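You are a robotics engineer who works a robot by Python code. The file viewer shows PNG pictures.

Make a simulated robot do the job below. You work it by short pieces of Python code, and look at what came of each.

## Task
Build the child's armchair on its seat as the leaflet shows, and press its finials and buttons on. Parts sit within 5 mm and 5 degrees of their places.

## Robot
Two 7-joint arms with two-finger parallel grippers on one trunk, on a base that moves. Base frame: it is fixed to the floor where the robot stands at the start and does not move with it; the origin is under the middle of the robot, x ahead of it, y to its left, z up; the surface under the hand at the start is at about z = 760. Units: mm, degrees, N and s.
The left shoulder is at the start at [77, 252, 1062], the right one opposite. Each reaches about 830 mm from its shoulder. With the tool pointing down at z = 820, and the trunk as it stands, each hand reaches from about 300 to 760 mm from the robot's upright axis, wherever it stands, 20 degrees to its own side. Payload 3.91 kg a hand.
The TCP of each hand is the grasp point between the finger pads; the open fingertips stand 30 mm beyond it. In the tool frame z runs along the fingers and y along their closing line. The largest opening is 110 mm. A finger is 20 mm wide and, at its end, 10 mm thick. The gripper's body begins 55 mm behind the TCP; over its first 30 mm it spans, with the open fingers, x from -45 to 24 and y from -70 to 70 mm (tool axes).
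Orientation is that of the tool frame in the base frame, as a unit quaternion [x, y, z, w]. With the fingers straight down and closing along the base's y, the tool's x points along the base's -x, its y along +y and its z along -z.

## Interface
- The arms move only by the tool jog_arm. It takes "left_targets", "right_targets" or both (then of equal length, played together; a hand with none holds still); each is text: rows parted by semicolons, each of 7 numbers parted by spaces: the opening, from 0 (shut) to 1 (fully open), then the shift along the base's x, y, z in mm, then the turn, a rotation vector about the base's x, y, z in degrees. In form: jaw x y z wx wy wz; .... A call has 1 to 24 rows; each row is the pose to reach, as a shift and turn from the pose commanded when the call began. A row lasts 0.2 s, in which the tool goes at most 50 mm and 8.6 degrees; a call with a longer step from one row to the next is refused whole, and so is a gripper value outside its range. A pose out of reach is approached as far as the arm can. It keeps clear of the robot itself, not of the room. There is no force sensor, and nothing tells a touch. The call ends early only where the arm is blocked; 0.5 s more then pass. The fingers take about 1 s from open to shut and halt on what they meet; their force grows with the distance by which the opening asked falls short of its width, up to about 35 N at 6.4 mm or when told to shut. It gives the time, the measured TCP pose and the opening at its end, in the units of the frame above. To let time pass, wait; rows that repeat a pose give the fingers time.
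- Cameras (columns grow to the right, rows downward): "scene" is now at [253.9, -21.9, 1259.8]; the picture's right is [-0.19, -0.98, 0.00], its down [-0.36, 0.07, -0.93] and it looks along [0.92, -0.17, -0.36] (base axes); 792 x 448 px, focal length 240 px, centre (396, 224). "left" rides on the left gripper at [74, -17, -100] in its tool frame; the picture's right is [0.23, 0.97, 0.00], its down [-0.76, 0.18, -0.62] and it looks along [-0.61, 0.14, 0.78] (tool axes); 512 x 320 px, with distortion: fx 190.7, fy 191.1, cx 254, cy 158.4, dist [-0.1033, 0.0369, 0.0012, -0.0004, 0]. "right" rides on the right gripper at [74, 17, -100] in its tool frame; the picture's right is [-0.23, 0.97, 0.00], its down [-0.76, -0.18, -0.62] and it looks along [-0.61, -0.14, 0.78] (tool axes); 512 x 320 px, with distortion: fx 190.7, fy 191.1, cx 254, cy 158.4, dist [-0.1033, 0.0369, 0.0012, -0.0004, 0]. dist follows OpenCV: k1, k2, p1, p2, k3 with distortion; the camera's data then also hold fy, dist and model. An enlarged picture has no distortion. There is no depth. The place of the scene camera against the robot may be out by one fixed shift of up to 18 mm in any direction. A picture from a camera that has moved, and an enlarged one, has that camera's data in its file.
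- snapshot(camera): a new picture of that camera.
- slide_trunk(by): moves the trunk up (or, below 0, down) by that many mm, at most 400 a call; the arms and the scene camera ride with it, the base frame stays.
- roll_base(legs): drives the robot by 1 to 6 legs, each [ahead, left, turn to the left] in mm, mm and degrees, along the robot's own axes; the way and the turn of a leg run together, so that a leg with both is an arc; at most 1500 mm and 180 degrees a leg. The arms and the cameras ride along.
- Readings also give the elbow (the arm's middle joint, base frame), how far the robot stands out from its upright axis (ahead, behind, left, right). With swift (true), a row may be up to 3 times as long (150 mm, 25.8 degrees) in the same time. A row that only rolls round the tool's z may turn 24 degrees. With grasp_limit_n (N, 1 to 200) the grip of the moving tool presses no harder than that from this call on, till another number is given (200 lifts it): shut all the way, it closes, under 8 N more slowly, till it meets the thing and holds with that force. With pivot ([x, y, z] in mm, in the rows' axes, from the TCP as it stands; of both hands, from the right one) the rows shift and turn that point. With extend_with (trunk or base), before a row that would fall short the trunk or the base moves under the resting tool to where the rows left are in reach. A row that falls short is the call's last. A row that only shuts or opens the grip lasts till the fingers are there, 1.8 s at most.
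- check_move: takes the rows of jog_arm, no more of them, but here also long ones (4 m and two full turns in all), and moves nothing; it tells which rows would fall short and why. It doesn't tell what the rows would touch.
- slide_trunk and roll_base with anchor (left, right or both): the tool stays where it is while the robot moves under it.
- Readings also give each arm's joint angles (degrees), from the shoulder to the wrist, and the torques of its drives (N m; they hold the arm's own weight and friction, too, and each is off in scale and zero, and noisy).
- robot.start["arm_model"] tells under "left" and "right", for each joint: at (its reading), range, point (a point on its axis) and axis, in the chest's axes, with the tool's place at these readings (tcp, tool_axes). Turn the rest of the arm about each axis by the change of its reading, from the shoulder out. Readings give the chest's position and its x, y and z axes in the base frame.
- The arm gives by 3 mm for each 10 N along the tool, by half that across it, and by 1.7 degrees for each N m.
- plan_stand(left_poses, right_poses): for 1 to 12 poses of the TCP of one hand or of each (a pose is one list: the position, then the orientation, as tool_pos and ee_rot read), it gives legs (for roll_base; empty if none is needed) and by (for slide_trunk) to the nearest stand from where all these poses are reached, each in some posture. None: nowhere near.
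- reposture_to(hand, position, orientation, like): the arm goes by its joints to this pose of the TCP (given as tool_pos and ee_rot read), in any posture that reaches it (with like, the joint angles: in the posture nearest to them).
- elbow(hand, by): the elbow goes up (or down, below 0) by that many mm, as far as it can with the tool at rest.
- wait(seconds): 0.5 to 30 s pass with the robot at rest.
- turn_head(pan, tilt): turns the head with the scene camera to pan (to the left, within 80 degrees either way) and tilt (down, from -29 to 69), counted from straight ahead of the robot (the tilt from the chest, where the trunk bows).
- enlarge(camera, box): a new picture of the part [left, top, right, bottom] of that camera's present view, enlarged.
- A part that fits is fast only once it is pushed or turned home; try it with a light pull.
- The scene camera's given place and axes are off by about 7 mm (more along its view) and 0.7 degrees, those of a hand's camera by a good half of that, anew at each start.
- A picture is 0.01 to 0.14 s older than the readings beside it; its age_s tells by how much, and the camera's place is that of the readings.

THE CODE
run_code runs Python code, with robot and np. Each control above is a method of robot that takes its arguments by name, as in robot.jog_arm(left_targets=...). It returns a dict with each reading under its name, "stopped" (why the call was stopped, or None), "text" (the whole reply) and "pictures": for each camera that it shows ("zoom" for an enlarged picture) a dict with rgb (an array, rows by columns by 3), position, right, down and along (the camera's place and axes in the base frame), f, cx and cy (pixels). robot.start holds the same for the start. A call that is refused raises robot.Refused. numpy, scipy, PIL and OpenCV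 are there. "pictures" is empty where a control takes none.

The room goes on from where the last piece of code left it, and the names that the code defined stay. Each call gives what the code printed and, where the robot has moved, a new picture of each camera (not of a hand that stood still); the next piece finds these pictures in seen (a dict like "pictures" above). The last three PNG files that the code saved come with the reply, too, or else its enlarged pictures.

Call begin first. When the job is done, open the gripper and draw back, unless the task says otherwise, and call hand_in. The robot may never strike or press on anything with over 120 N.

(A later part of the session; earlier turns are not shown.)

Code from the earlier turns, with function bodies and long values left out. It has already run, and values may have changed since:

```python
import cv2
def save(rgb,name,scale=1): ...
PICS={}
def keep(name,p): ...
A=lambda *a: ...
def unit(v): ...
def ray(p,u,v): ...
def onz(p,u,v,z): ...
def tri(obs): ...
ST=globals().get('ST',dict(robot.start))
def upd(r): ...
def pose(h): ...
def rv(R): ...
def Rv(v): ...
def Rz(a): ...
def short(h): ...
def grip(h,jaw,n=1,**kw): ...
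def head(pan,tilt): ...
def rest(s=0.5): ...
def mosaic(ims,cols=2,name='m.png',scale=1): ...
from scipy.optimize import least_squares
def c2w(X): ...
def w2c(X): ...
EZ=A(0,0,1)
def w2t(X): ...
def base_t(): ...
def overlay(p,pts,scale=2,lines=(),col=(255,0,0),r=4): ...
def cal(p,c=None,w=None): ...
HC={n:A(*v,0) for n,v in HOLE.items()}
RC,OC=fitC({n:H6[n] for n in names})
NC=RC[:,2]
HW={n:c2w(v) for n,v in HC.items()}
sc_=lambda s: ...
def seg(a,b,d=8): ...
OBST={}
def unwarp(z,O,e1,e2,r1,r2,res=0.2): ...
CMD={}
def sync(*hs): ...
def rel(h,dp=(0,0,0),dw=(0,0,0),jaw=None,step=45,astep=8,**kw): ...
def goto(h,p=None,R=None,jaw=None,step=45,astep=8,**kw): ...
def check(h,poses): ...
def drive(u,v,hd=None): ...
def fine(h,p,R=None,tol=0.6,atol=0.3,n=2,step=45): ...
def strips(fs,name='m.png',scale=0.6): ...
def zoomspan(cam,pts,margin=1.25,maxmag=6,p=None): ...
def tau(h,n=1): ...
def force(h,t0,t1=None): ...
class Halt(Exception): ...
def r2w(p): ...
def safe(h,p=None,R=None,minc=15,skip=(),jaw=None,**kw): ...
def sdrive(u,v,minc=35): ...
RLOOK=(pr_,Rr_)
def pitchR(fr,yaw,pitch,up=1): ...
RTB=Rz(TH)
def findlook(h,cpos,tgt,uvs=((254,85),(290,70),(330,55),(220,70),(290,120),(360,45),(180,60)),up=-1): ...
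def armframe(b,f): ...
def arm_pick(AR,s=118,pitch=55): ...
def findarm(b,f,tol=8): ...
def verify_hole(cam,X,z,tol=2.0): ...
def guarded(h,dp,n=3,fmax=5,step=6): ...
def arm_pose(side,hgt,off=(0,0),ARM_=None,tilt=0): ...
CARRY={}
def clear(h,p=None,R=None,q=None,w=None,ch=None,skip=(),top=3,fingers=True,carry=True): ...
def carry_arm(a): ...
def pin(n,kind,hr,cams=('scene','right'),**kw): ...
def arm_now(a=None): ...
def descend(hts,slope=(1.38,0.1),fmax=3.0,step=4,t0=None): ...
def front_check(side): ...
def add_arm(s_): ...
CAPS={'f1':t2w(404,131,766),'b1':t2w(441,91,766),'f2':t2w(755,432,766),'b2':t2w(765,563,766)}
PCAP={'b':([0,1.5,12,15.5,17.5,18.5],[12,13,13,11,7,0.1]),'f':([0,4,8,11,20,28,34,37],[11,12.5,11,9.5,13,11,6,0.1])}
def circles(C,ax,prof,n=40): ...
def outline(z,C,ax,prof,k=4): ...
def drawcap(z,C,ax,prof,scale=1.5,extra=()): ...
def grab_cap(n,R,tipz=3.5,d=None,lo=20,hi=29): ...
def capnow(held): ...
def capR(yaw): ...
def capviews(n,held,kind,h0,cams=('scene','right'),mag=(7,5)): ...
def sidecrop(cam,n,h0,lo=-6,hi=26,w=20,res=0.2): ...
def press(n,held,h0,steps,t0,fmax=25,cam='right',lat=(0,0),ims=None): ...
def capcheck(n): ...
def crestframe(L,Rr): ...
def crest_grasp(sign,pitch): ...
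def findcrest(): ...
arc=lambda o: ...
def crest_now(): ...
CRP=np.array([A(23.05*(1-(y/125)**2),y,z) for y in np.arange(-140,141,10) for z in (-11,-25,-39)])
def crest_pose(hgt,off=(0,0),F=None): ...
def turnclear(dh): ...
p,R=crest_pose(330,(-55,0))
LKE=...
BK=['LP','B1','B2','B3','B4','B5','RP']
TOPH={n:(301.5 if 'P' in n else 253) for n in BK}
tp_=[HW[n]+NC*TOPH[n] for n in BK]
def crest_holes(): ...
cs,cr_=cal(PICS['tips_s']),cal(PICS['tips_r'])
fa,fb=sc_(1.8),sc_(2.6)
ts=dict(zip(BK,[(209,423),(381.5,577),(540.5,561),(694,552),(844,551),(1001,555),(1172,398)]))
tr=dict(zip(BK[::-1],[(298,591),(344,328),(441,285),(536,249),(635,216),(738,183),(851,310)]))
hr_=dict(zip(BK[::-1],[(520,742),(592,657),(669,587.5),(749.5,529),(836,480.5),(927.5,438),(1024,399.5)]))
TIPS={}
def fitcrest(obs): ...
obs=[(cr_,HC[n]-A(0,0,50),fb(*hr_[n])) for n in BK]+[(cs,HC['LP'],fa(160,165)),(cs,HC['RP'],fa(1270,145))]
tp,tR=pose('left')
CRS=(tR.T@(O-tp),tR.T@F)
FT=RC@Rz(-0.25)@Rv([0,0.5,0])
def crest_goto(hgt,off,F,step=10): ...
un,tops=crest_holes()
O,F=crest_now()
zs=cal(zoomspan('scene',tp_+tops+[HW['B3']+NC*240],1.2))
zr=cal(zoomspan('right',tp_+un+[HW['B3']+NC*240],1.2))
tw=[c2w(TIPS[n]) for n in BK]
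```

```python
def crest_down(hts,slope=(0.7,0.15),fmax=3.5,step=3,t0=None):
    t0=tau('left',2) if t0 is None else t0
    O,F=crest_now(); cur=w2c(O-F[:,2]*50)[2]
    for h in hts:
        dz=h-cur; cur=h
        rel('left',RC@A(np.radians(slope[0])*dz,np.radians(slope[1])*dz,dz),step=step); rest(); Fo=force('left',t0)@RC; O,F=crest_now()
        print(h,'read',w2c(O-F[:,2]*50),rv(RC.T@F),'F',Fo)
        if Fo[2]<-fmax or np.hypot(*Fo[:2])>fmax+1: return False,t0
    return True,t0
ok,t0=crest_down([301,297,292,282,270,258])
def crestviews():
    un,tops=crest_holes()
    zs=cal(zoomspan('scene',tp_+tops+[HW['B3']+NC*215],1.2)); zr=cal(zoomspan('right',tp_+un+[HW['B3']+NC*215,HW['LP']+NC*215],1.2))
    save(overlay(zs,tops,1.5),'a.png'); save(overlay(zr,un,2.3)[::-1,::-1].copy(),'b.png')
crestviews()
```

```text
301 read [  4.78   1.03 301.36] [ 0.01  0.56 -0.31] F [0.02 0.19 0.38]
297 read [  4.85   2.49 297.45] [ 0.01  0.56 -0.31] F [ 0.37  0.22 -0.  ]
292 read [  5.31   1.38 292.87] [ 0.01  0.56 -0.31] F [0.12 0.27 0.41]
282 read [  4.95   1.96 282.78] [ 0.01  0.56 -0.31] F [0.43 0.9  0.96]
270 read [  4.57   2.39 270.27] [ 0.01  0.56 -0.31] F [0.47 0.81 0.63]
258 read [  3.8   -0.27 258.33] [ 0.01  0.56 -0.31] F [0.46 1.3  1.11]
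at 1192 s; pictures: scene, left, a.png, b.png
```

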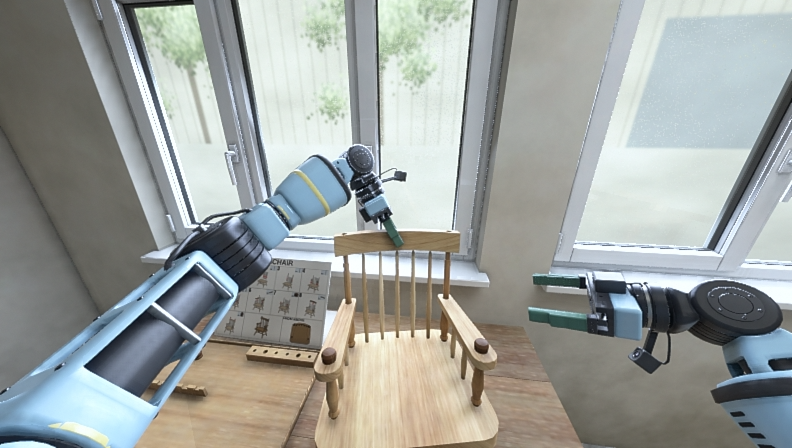

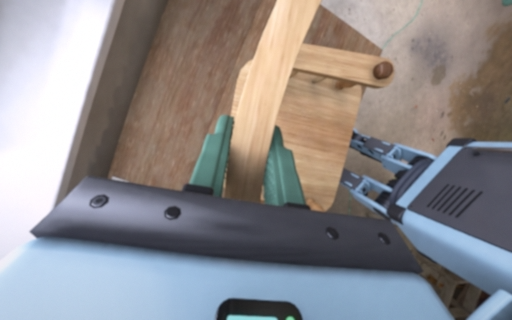

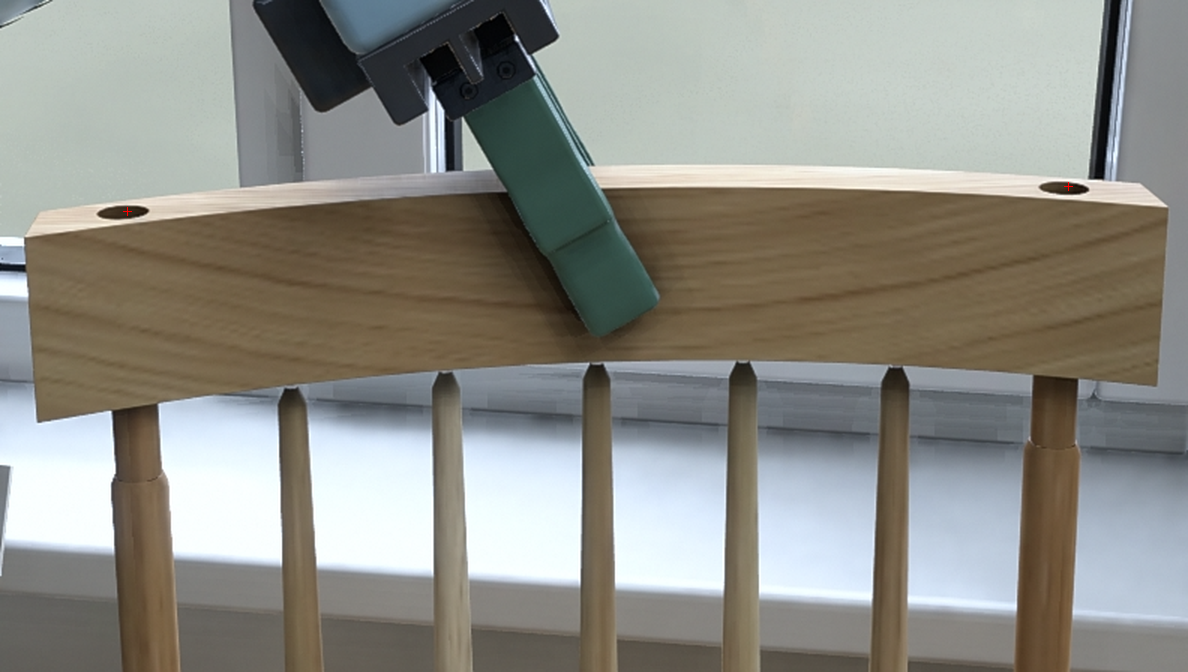

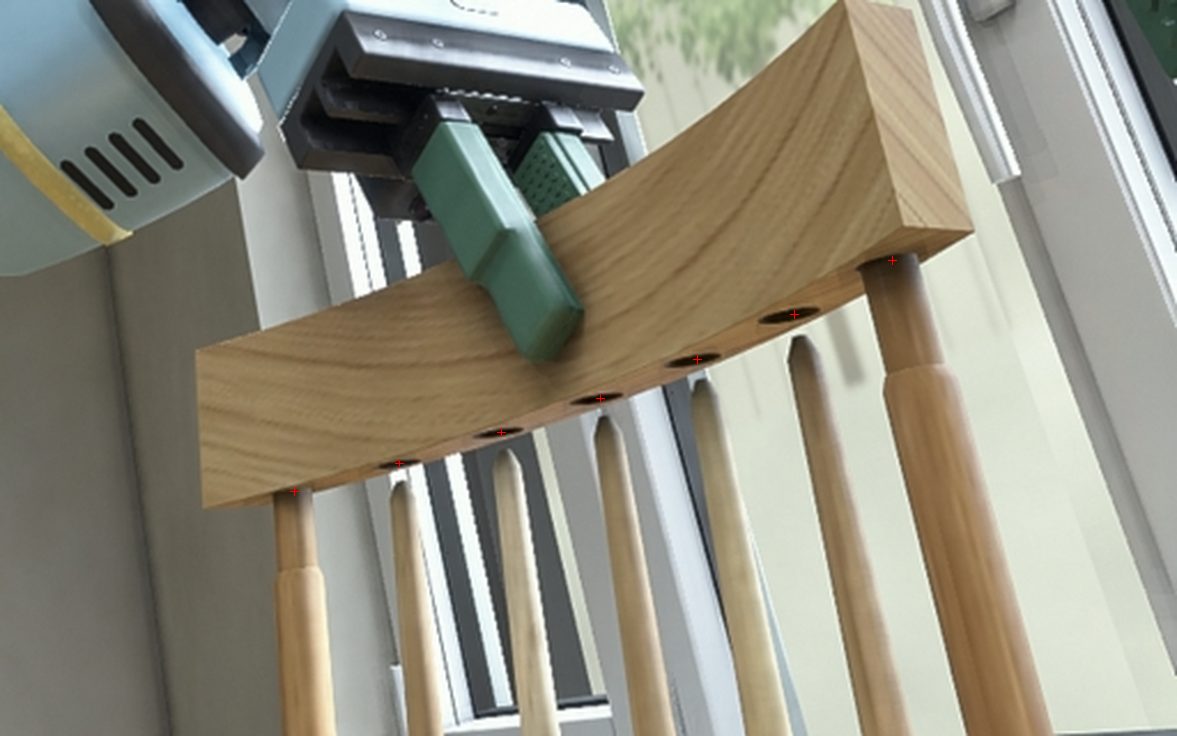

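```python
ok,t0=crest_down([253,250,247,243,239,236,234],slope=(2.5,1.0),step=2,fmax=4.5)
crestviews()
```

```text
253 read [  3.51   2.73 252.66] [ 0.01  0.56 -0.31] F [0.08 0.09 0.31]
250 read [  4.3    2.1  249.93] [ 0.01  0.56 -0.31] F [ 0.12 -0.34 -0.45]
247 read [  4.1    1.69 245.69] [ 0.01  0.56 -0.31] F [-0.08 -0.33 -0.25]
243 read [  2.79   1.64 242.73] [ 0.01  0.56 -0.31] F [-0.05 -0.19  0.06]
239 read [  3.92   1.85 238.43] [ 0.01  0.56 -0.31] F [0.14 0.29 0.21]
236 read [  2.1    0.64 234.88] [-0.07  0.46 -0.38] F [ 0.13  0.3  -0.31]
234 read [  2.11   0.81 234.9 ] [ 0.    0.72 -0.35] F [ 0.16 -0.04 -4.72]
at 1201 s; pictures: scene, left, a.png, b.png
```

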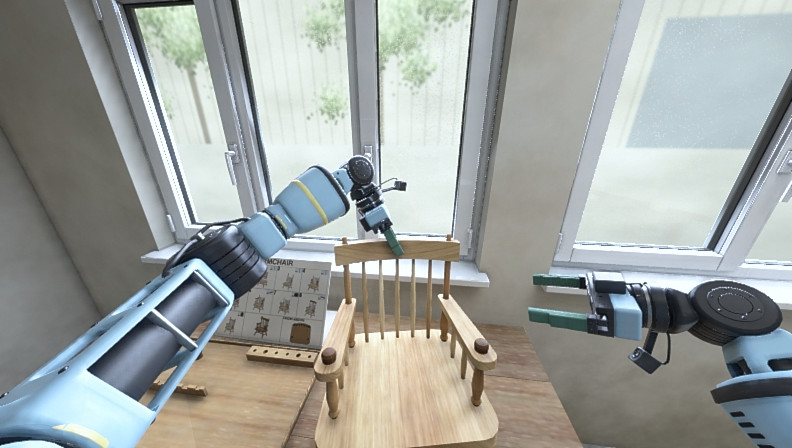

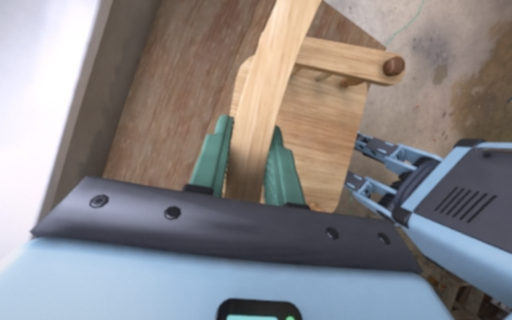

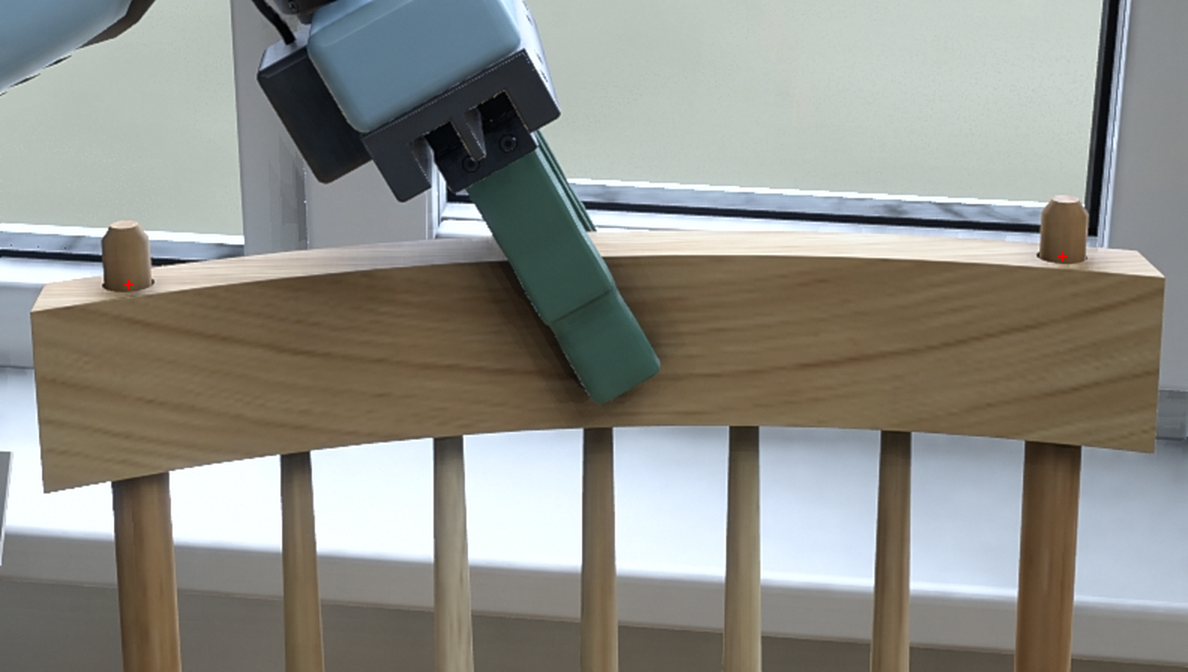

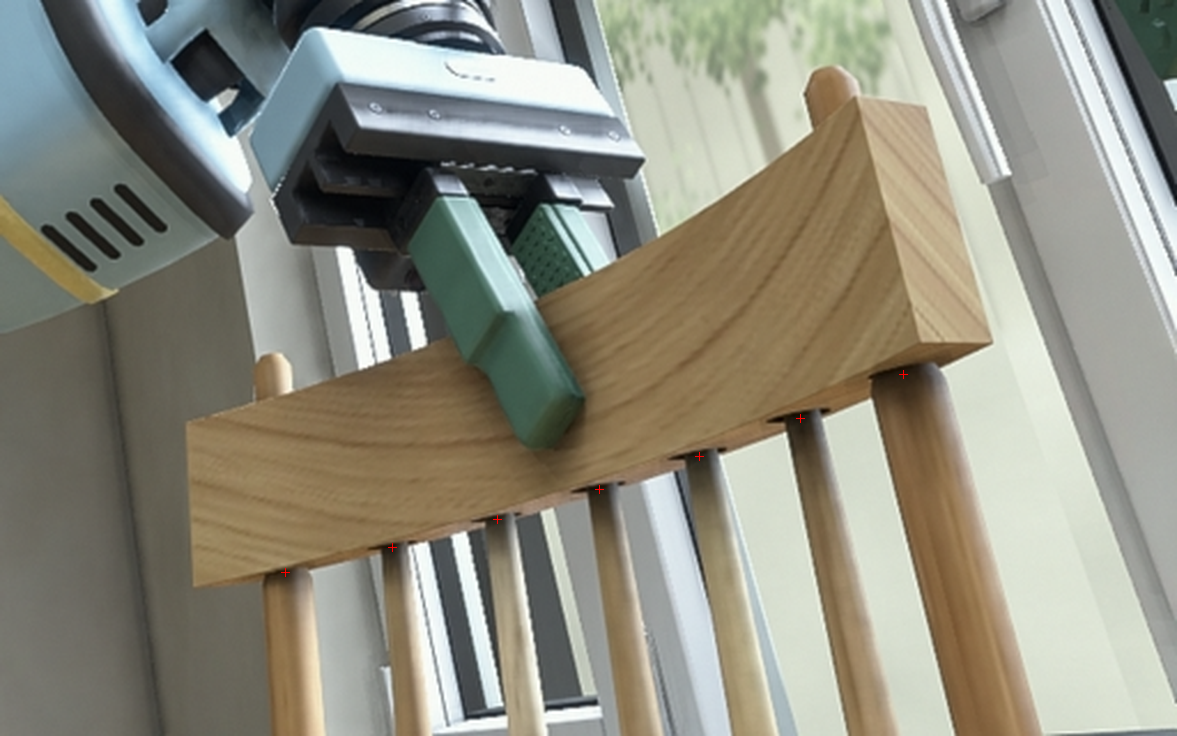

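```python
for k in range(2):
    rel('left',-NC*2-RC[:,0]*0.5,step=1.5); rest(); O,F=crest_now(); print(w2c(O-F[:,2]*50),force('left',t0)@RC)
rel('left',NC*4,step=2); grip('left',42/110); rest(); CARRY.pop('left')
rel('left',NC*30,step=8); rel('left',NC*25,step=12); rest()
OBST['crest']=(c2w(CRP+A(3,0,285)),12)
zs=keep('top_s1',zoomspan('scene',tp_+[HW['B3']+NC*215],1.25)); zr=keep('top_r1',zoomspan('right',tp_+[HW['B3']+NC*215,HW['LP']+NC*215],1.25))
pts=[HW[n]+NC*h for n in('LP','RP') for h in (301.5,285,235)]
save(overlay(cal(zs),pts,1.8),'a.png'); save(overlay(cal(zr),pts,2.6),'b.png')
```

```text
[  2.45   1.78 235.03] [ 0.83  0.1  -8.2 ]
[  1.08   1.46 234.99] [  0.79  -0.25 -11.25]
at 1208 s; pictures: scene, left, a.png, b.png
```

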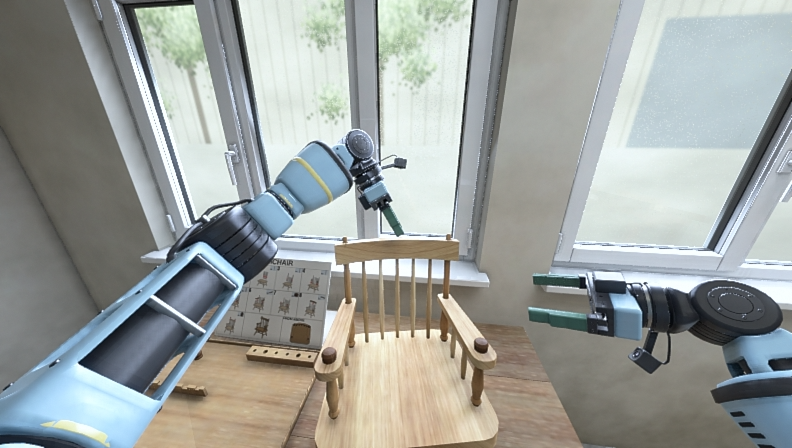

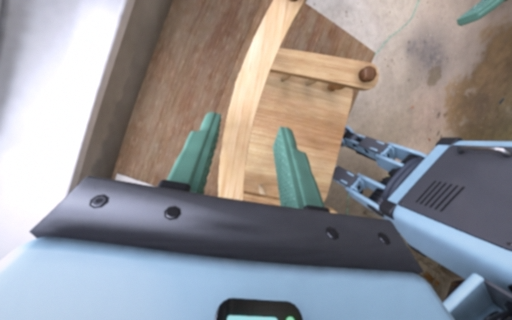

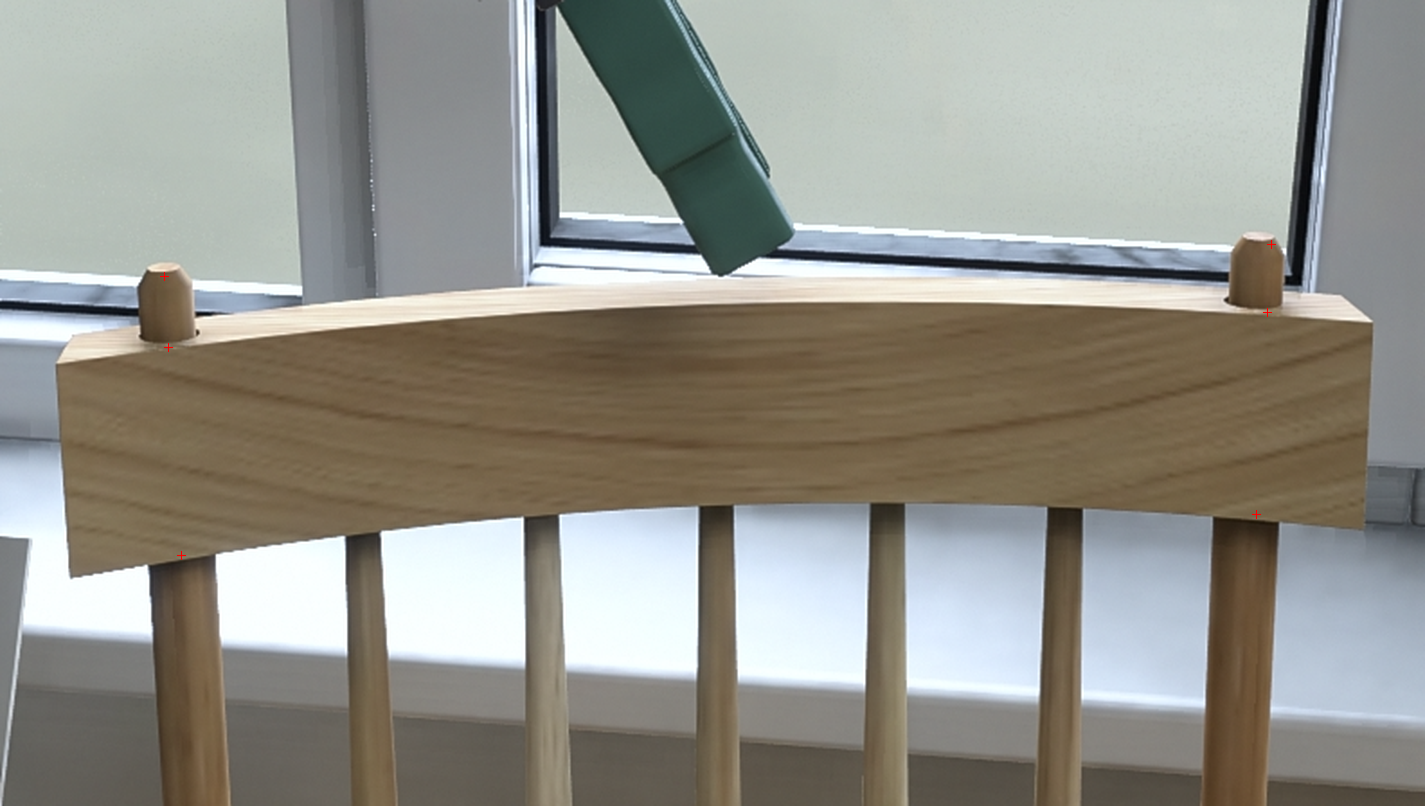

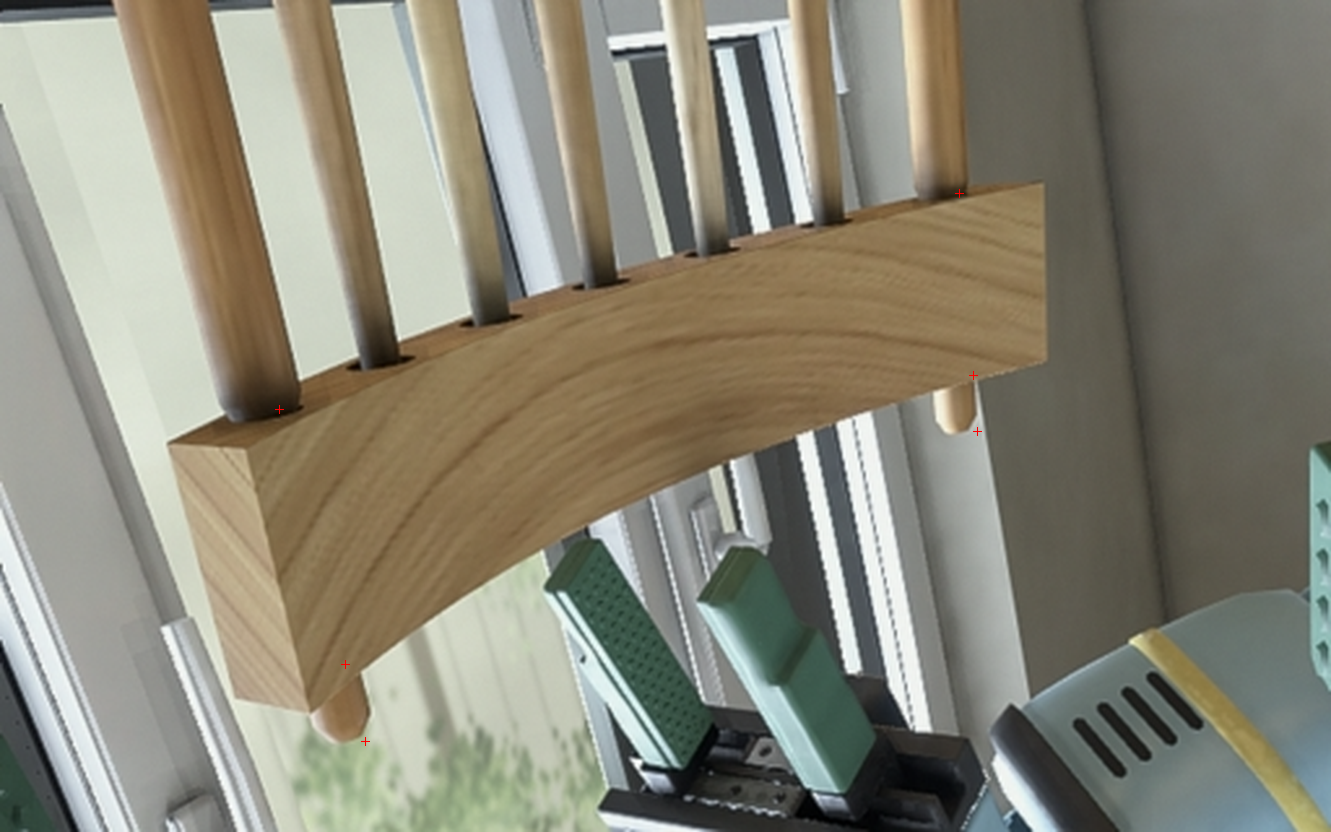

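```python
cs,cr_=cal(PICS['top_s1']),cal(PICS['top_r1'])
for n,a,b in (('LP',(165,267),(957,432)),('RP',(1259,236),(343,740))):
    X,e=tri([(cs,*fa(*a)),(cr_,*fb(*b))]); print(n,w2c(X)-HC[n],e)
allf=[]
for n,r in (('LP',[(8,100),(135,228)]),('RP',[(135,228)]),('B3',[(5,228)])):
    off,sl,fs=pin(n,'post' if 'P' in n else 'spindle',[r,[(135,228)]]); allf+=fs; print('  at 228',(off+sl*228)@RC,[(round(f['o'],2),round(np.degrees(f['s']),2),(f['e']@RC).round(2)) for f in fs])
strips(allf,scale=0.5)
```

```text
LP [  7.24   0.58 301.59] [0.21, 0.21]
RP [  7.13   0.27 301.68] [0.56, 0.56]
LP foot~-24.0: at foot [-0.37 -0.34 -0.  ] tilt(deg) [ 1.5   0.24 -0.  ] [(7.24, 0, 0, 0.0), (5.03, 0.15, 0, 0.0)]
  at 228 [ 5.61  0.62 -0.  ] [(np.float64(-0.28), np.float64(0.03), array([-0.14,  0.99, -0.  ])), (np.float64(0.15), np.float64(-1.17), array([-0.86,  0.51, -0.  ]))]
RP foot~-24.0: at foot [-0.54 -0.23  0.  ] tilt(deg) [ 1.35  0.27 -0.  ] [(10.95, 0, 0, 0.0), (8.23, -0.3, 0, 0.0)]
  at 228 [ 4.82  0.84 -0.  ] [(np.float64(-0.39), np.float64(0.67), array([0.31, 0.95, 0.  ])), (np.float64(0.15), np.float64(-0.6), array([-0.6,  0.8,  0. ]))]
B3 foot~-24.0: at foot [-0.36  0.14  0.  ] tilt(deg) [ 1.28  0.03 -0.  ] [(7.82, 0.15, 0, 0.0), (6.54, 0.3, 0, 0.0)]
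  at 228 [ 4.74  0.25 -0.  ] [(np.float64(0.11), np.float64(0.14), array([ 0.09,  1.  , -0.  ])), (np.float64(0.36), np.float64(-0.94), array([-0.75,  0.66, -0.  ]))]
at 1208 s; pictures: m.png
```

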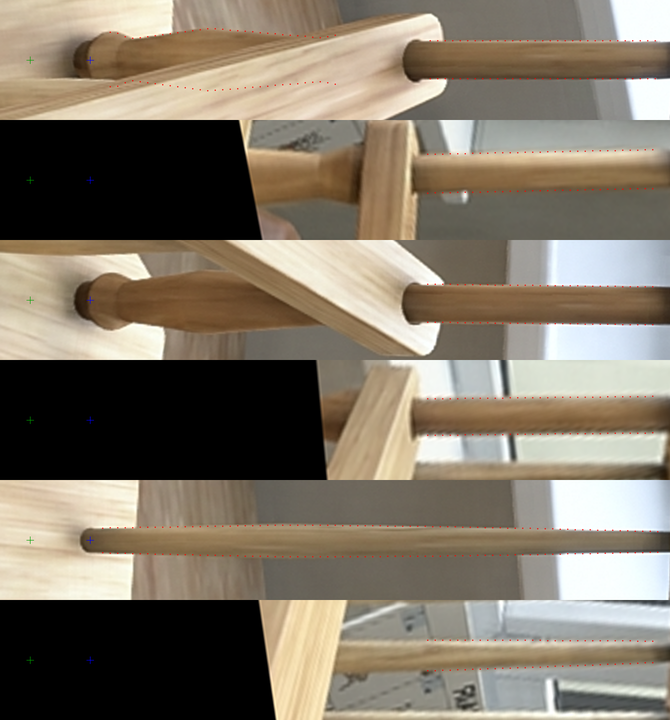

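```python
for n in ('LP','RP'): OBST['in_'+n]=(seg(HW[n],HW[n]+NC*296+RC[:,0]*6,5),8)
R0=CMD['left'][1]
safe('left',CMD['left'][0]-RC[:,0]*110+NC*10); safe('left',r2w([420,220,1300]))
safe('right',r2w([310,-490,1260]),Rz(-24)@RLOOK[1])
safe('left',r2w([420,260,1260]),Rz(-80)@R0); safe('left',r2w([420,260,1260]),Rz(-170)@R0); safe('left',r2w([420,260,1260]),pitchR(Rz(-44),0,60)); print(short('left'))
w=turnclear(24); print(w); assert w[0]>40
drive(*base_t()[0],-20.3); sdrive(10,-30); r=upd(robot.slide_trunk(by=-160)); sync(); head(15,55)
def fin_pose(n,yaw,zt=17.5):
    R=pitchR(RTB,yaw,60); return CAPS[n]+EZ*20-R[:,2]*zt,R
p,R=fin_pose('f1',-15); print(check('left',[(p+EZ*100,R),(p,R)]))
print(safe('left',p+A(0,0,140),R,jaw=42/110)); print(safe('left',p+A(0,0,48),R,step=25,minc=5)); fine('left',p+A(0,0,48),R,tol=1.0,n=1); print(short('left'))
zl,zs=capcheck('f1')
```

```text
left p=[ 474.5 -426.2 1259.6] z=[ 0.36 -0.34 -0.87] x=[ 0.62 -0.6   0.5 ] w=42.5 q=[140.0, 56.7, -109.6, 121.9, 91.5, -79.3, -116.3] elbow=[462.9, -60.3, 1394.1]
(118, 'finger', 'crest', 'left')
base (array([ 100.91, -302.48]), -20.0) None head pan, tilt: [29.9, 20.0]
base (array([ 13.32, -23.33]), -20.1) None head pan, tilt: [29.9, 20.0]
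left hand would fall short: row 1, 2 (row 1: joint 4 at its end (1 is at the shoulder); short by 126.0 mm and 8.0 degrees; another posture of the arm reaches the last pose; with extend_with the robot looks for a place from which the rows are in reach)
Traceback (most recent call last):
  File "code108", line 12, in <module>
    print(safe('left',p+A(0,0,140),R,jaw=42/110)); print(safe('left',p+A(0,0,48),R,step=25,minc=5)); fine('left',p+A(0,0,48),R,tol=1.0,n=1); print(short('left'))
          ~~~~^^^^^^^^^^^^^^^^^^^^^^^^^^^^^^^^^^
  File "code46", line 17, in safe
    if 'every row' not in c: raise Halt(c)
                             ^^^^^^^^^^^^^
Halt: left hand would fall short: row 1 (row 1: joint 4 at its end (1 is at the shoulder); short by 92.0 mm and 7.0 degrees; the last pose is in reach with the trunk moved by 100.0 mm; with extend_with the robot looks for a place from which the rows are in reach)
at 1233 s; pictures: scene, right, left
```

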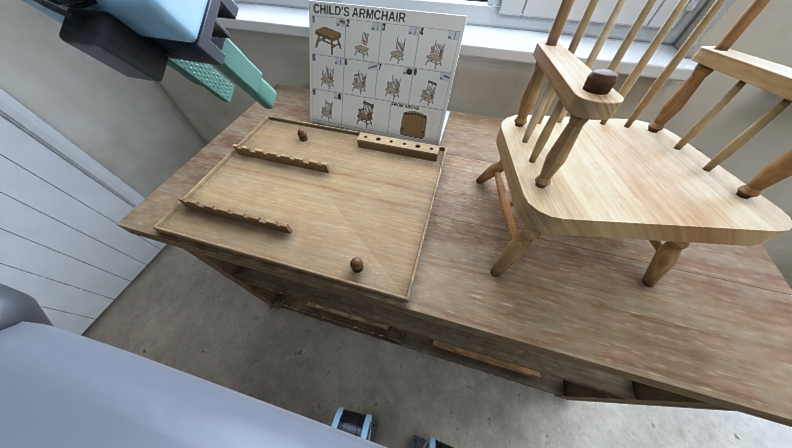

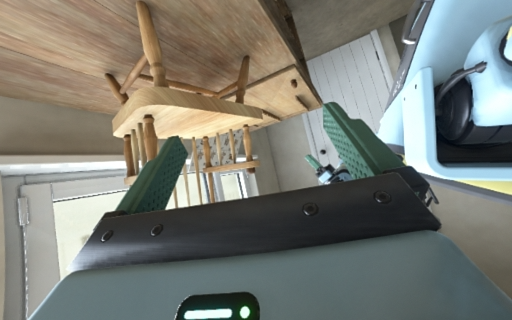

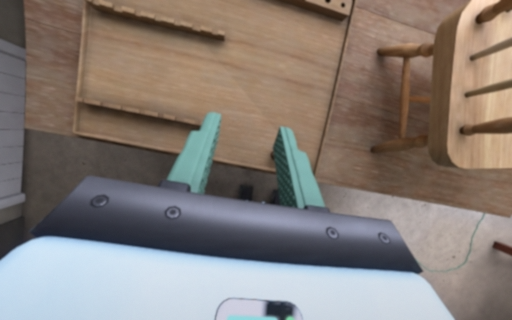

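```python
sdrive(-10,170); head(-10,58)
p,R=fin_pose('f1',-15); print(check('left',[(p+EZ*140,R),(p,R)]))
print(safe('left',p+A(0,0,140),R,jaw=42/110)); print(safe('left',p+A(0,0,48),R,step=25,minc=5)); fine('left',p+A(0,0,48),R,tol=1.0,n=1); print(short('left'))
zl,zs=capcheck('f1')
```

```text
base (array([ -9.69, 165.41]), -20.3) None head pan, tilt: [14.9, 55.0]
every row is in reach
(109, 'finger', 'cap_f1')
(22, 'finger', 'cap_f1')
left p=[420.1 -10.  847.1] z=[ 0.41 -0.29 -0.87] x=[ 0.71 -0.5   0.5 ] w=42.5 q=[111.7, 11.6, -97.9, 121.9, 47.9, -89.6, -82.9] elbow=[526.5, 291.8, 1038.5]
at 1243 s; pictures: scene, right, left, m.png
```

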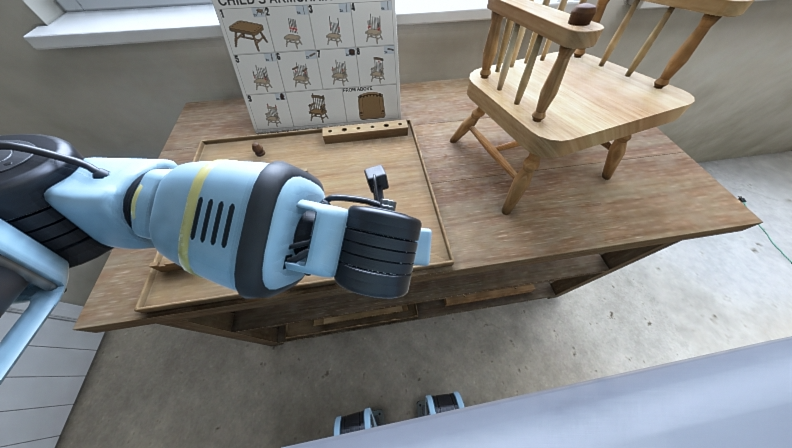

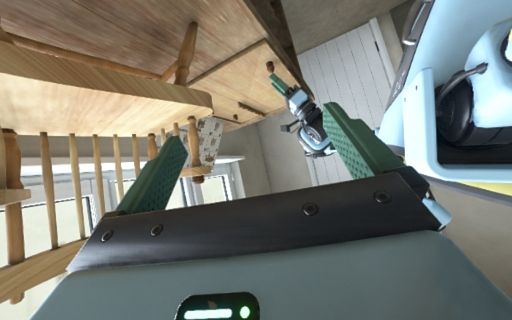

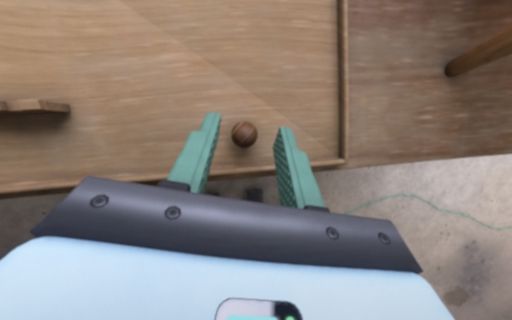

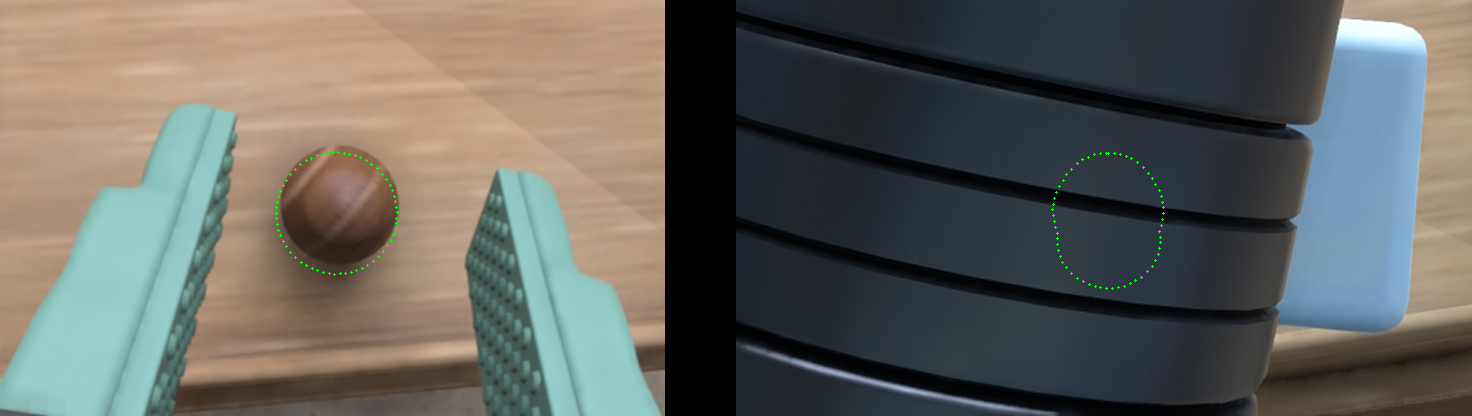

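```python
f13=sc_(1.3); d=onz(zl,*f13(340,204.5),786)-CAPS['f1']-EZ*20; print(w2t(d))
zr=cal(zoomspan('right',[CAPS['f1']+EZ*18],maxmag=6)); e=unit(np.cross(EZ,CAPS['f1']-zr['position']))
im=np.ascontiguousarray(unwarp(zr,CAPS['f1']+d,e,EZ,(-25,25),(-12,50),0.125)[::-1]); print(unit(CAPS['f1']-zr['position']))
for hh in range(0,50,10): y=im.shape[0]-1-int((hh+12)*8); cv2.line(im,(0,y),(30,y),(255,0,0),1)
def grab_fin(n,p,R,d):
    guarded('left',p+d-pose('left')[0],4,step=8); grip('left',0); rest(); gp=pose('left'); w=ST['left_width']; print('grip',w,gp[0]-p-d)
    if not 20<w<29: raise Halt('grip')
    held=gp[1].T@(CAPS[n]+d-gp[0]); held[1]=0; OBST.pop('cap_'+n,None)
    rel('left',[0,0,30],step=10); rel('left',[0,0,110],step=35); rest(); return held,gp[1].T@EZ
HELD=grab_fin('f1',p,R,d); print(HELD); CARRY['left']=(np.array([HELD[0]+HELD[1]*h for h in (8,22)]),13)
C,ax=capnow(HELD); zl=cal(zoomspan('left',[C,C+ax*36],maxmag=3))
mosaic([im,drawcap(zl,C,ax,PCAP['f'])],2)
```

```text
[ 1.85 -0.83  0.  ]
[ 0.51  0.69 -0.51]
grip 24.3 [-1.12  0.14  1.34]
(array([-9.82,  0.  , 36.48]), array([ 0.5 ,  0.  , -0.87]))
at 1250 s; pictures: scene, left, m.png
```

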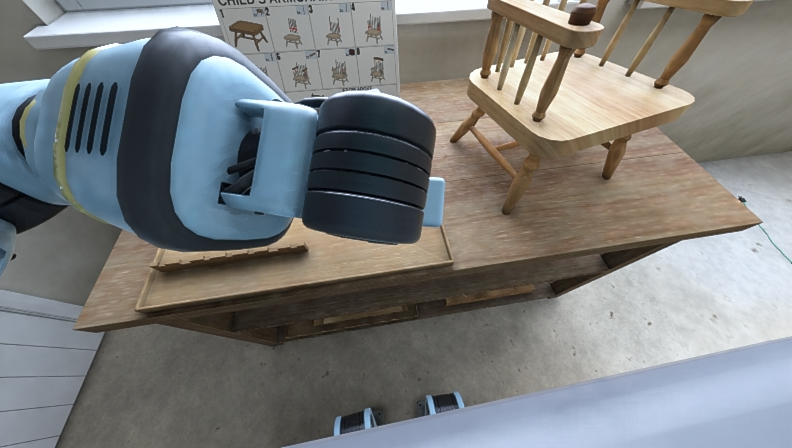

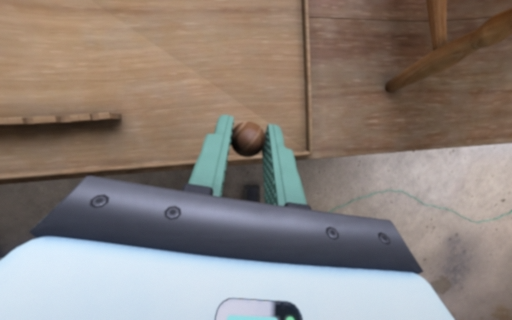

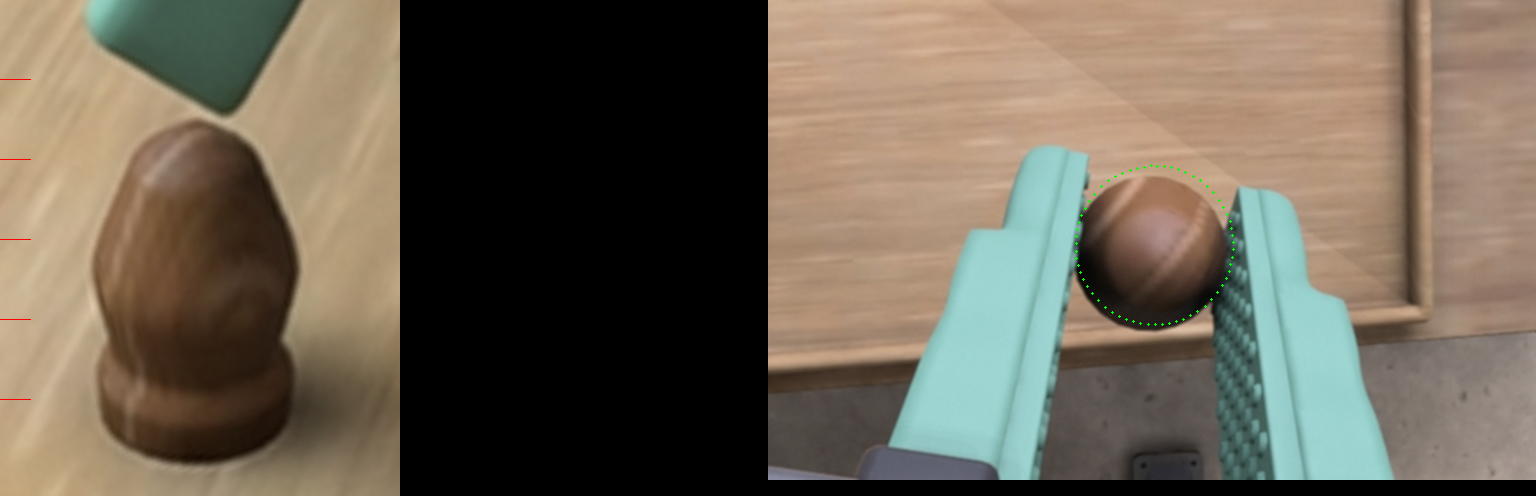

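```python
PCAP['f']=([0,4,8,16.5,28,32,34],[12,12.2,10.8,12.8,8.5,5,0.1])
HELD=(HELD[0]-1.3*A(0.866,0,0.5),HELD[1])
def to_top_stand(v=-304):
    safe('left',r2w([450,240,1130]),pitchR(RTB,0,60))
    upd(robot.slide_trunk(by=min(200,ST['trunk travel left (down, up)'][1]))); sync()
    safe('left',r2w([430,240,1290]),pitchR(RTB,0,60))
    sdrive(92,v); w=turnclear(-44-ST['robot x, y, heading'][2]); print(w); assert w[0]>40
    drive(*base_t()[0],-44); head(28,15); rest()
to_top_stand()
for cp_ in ([-130,-400,290],[-170,-400,280],[-220,-380,270],[-270,-330,250]):
    try: LKF=findlook('right',c2w(cp_),c2w([7,-125,295]),uvs=((254,90),(280,80),(230,100),(300,70),(330,60))); print(cp_); break
    except Halt as e: print(e)
R=pitchR(RC,-15,60); p=HW['RP']+NC*335+RC[:,0]*7-R@HELD[0]; print(check('left',[(p,R),(p-NC*60,R)]),clear('left',p-NC*50,R,w=40,carry=False))
print(safe('right',*LKF)); print(safe('left',p-RC[:,0]*60+NC*5,R)); print(safe('left',p,R,step=20)); goto('left',p-NC*24,step=12); rest(); print(short('left'))
zz=capviews('RP',HELD,'f',285,mag=(6,5))
```

```text
base (array([  89.87, -301.76]), -20.0) None head pan, tilt: [-10.0, 58.0]
(143, 'held', 'btnL', 'left')
base (array([  91.67, -301.42]), -44.4) None head pan, tilt: [-10.1, 58.0]
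no look pose
no look pose
look (254, 90) [ 686.2  -552.76 1266.8 ] [ 97.  -6. -14.  12.  85. -83. -74.]
[-220, -380, 270]
every row is in reach [(5, 'finger', 'crest'), (12, 'finger', 'in_RP'), (33, 'finger', 'in_B5')]
(174, 'finger', 'btnR')
(57, 'held', 'in_RP')
(26, 'held', 'in_RP')
left p=[ 618.6 -605.  1282.6] z=[ 0.37 -0.19 -0.91] x=[ 0.83 -0.37  0.41] w=24.3 q=[110.2, 17.5, -75.6, 45.5, 69.1, -94.2, -134.9] elbow=[434.4, -303.3, 1343.0]
scene e [0.3  0.95 0.  ]
right e [-0.75  0.66  0.  ]
cap read [  9.73  -2.64 309.64] [-0.   -0.01  1.  ]
at 1275 s; pictures: scene, right, left, m.png
```

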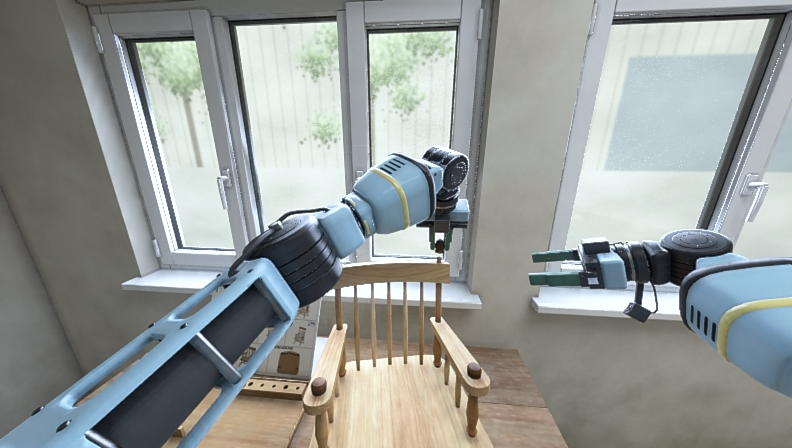

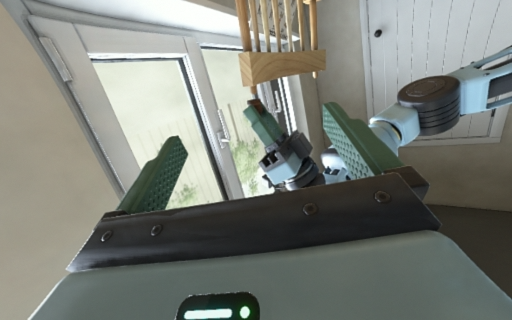

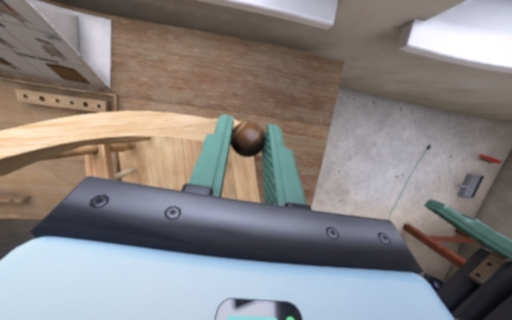

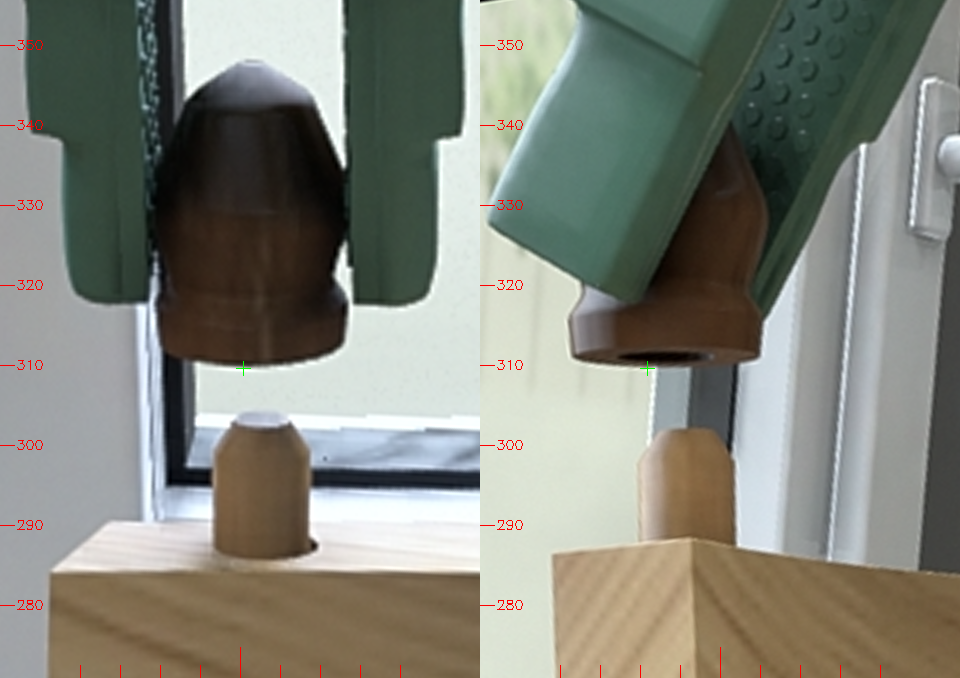

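```python
rel('left',RC@A(-1.7,1.6,-6),step=4); rest(); zz=capviews('RP',HELD,'f',285,mag=(6,5))
```

```text
scene e [ 0.3   0.95 -0.  ]
right e [-0.75  0.66  0.  ]
cap read [  5.83   1.12 305.11] [-0.   -0.01  1.  ]
at 1277 s; pictures: scene, left, m.png
```

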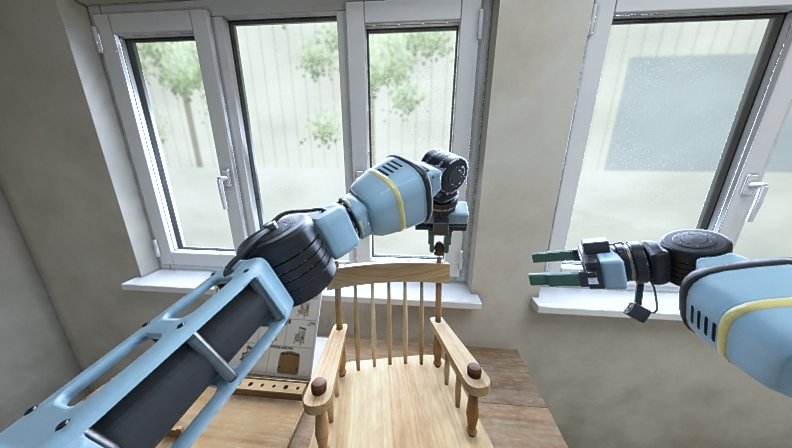

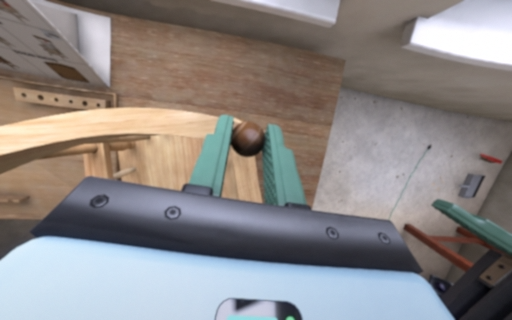

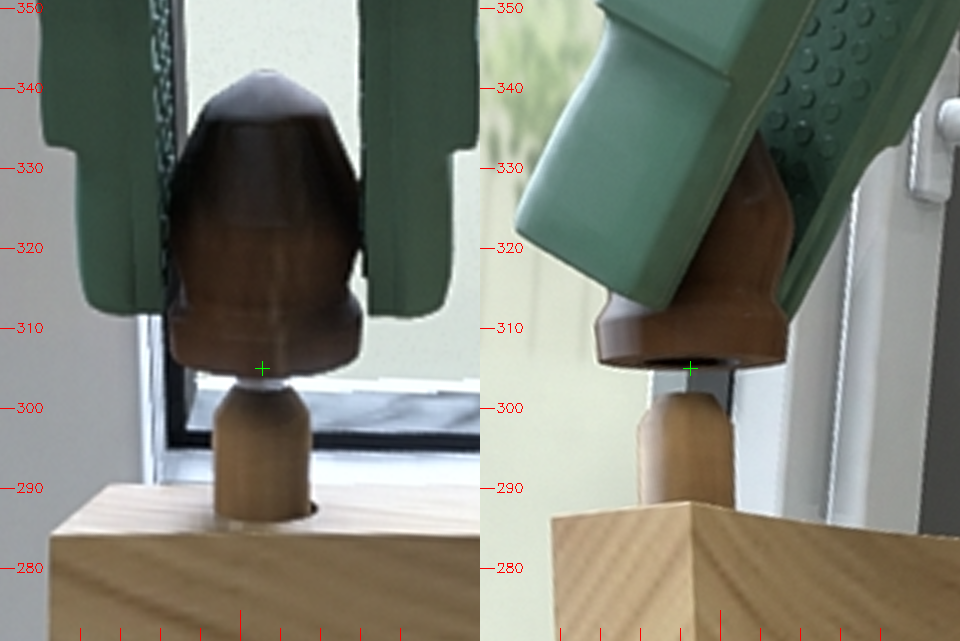

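```python
t0=tau('left',3); ims=[]
press('RP',HELD,285,[5,3,3,4],t0,fmax=4,lat=(0.1,-0.3),ims=ims)
press('RP',HELD,285,[0],t0,fmax=4,lat=(-3,0),ims=ims); press('RP',HELD,285,[0],t0,fmax=4,lat=(-2.5,0),ims=ims)
mosaic(ims,6)
```

```text
cmd 300.0 read [  6.94   0.49 299.4 ] F [-0.08  0.06  0.43] w 24.3
cmd 297.0 read [  7.28   0.59 296.01] F [-0.11  0.19  0.46] w 24.3
cmd 294.0 read [  7.01   0.7  293.57] F [-0.18 -0.04  0.18] w 24.3
cmd 290.0 read [  6.09  -0.23 289.15] F [-0.13  0.18  0.21] w 24.3
cmd 290.0 read [  3.98   2.48 289.63] F [-0.2   0.06  0.09] w 24.3
cmd 290.0 read [  1.82   1.21 288.8 ] F [-0.07  0.13  0.01] w 24.3
at 1286 s; pictures: scene, left, m.png
```

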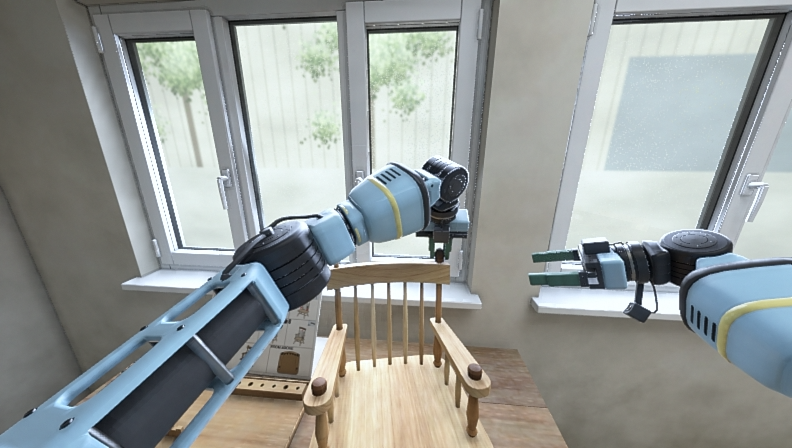

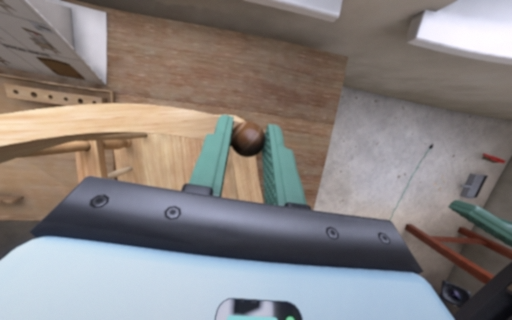

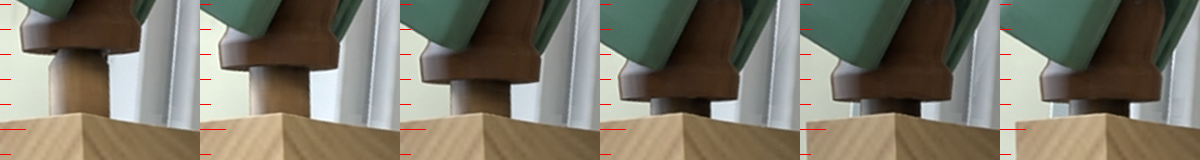

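```python
ims=[]
press('RP',HELD,285,[4,2,2,2,2,2,2,2],t0,fmax=17,lat=(-0.5,-0.6),ims=ims)
ims=ims[-4:]
O=w2c(capnow(HELD)[0])[2]; cm=w2c(CMD['left'][0]+CMD['left'][1]@HELD[0])[2]
press('RP',HELD,285,[cm-O+1,-2,-1.5,-1],t0,ims=ims); mosaic(ims,4,scale=1.3)
```

```text
cmd 286.0 read [ -0.31   1.23 285.86] F [0.01 0.62 2.01] w 24.1
cmd 284.0 read [  0.98   1.43 285.41] F [-0.31  0.52 -3.82] w 24.1
cmd 282.0 read [ -0.16   1.34 283.69] F [-0.63  0.11 -7.76] w 24.1
cmd 280.0 read [ -0.3    0.91 283.67] F [-0.56 -0.37 -9.14] w 24.1
cmd 278.0 read [ -0.46   1.39 284.27] F [ -0.51  -0.11 -12.69] w 24.1
cmd 276.0 read [ -0.67   1.46 284.08] F [ -0.63  -0.45 -18.17] w 24.1
cmd 283.1 read [  0.24   0.91 285.05] F [-0.34 -0.   -3.71] w 24.1
cmd 285.1 read [  0.36   0.77 285.42] F [-0.55 -0.17  1.69] w 24.1
cmd 286.6 read [  2.28   0.41 286.93] F [-0.58  0.19  1.61] w 24.1
cmd 287.6 read [  2.56   0.24 287.56] F [-0.54  0.23  2.37] w 24.1
at 1298 s; pictures: scene, m.png
```

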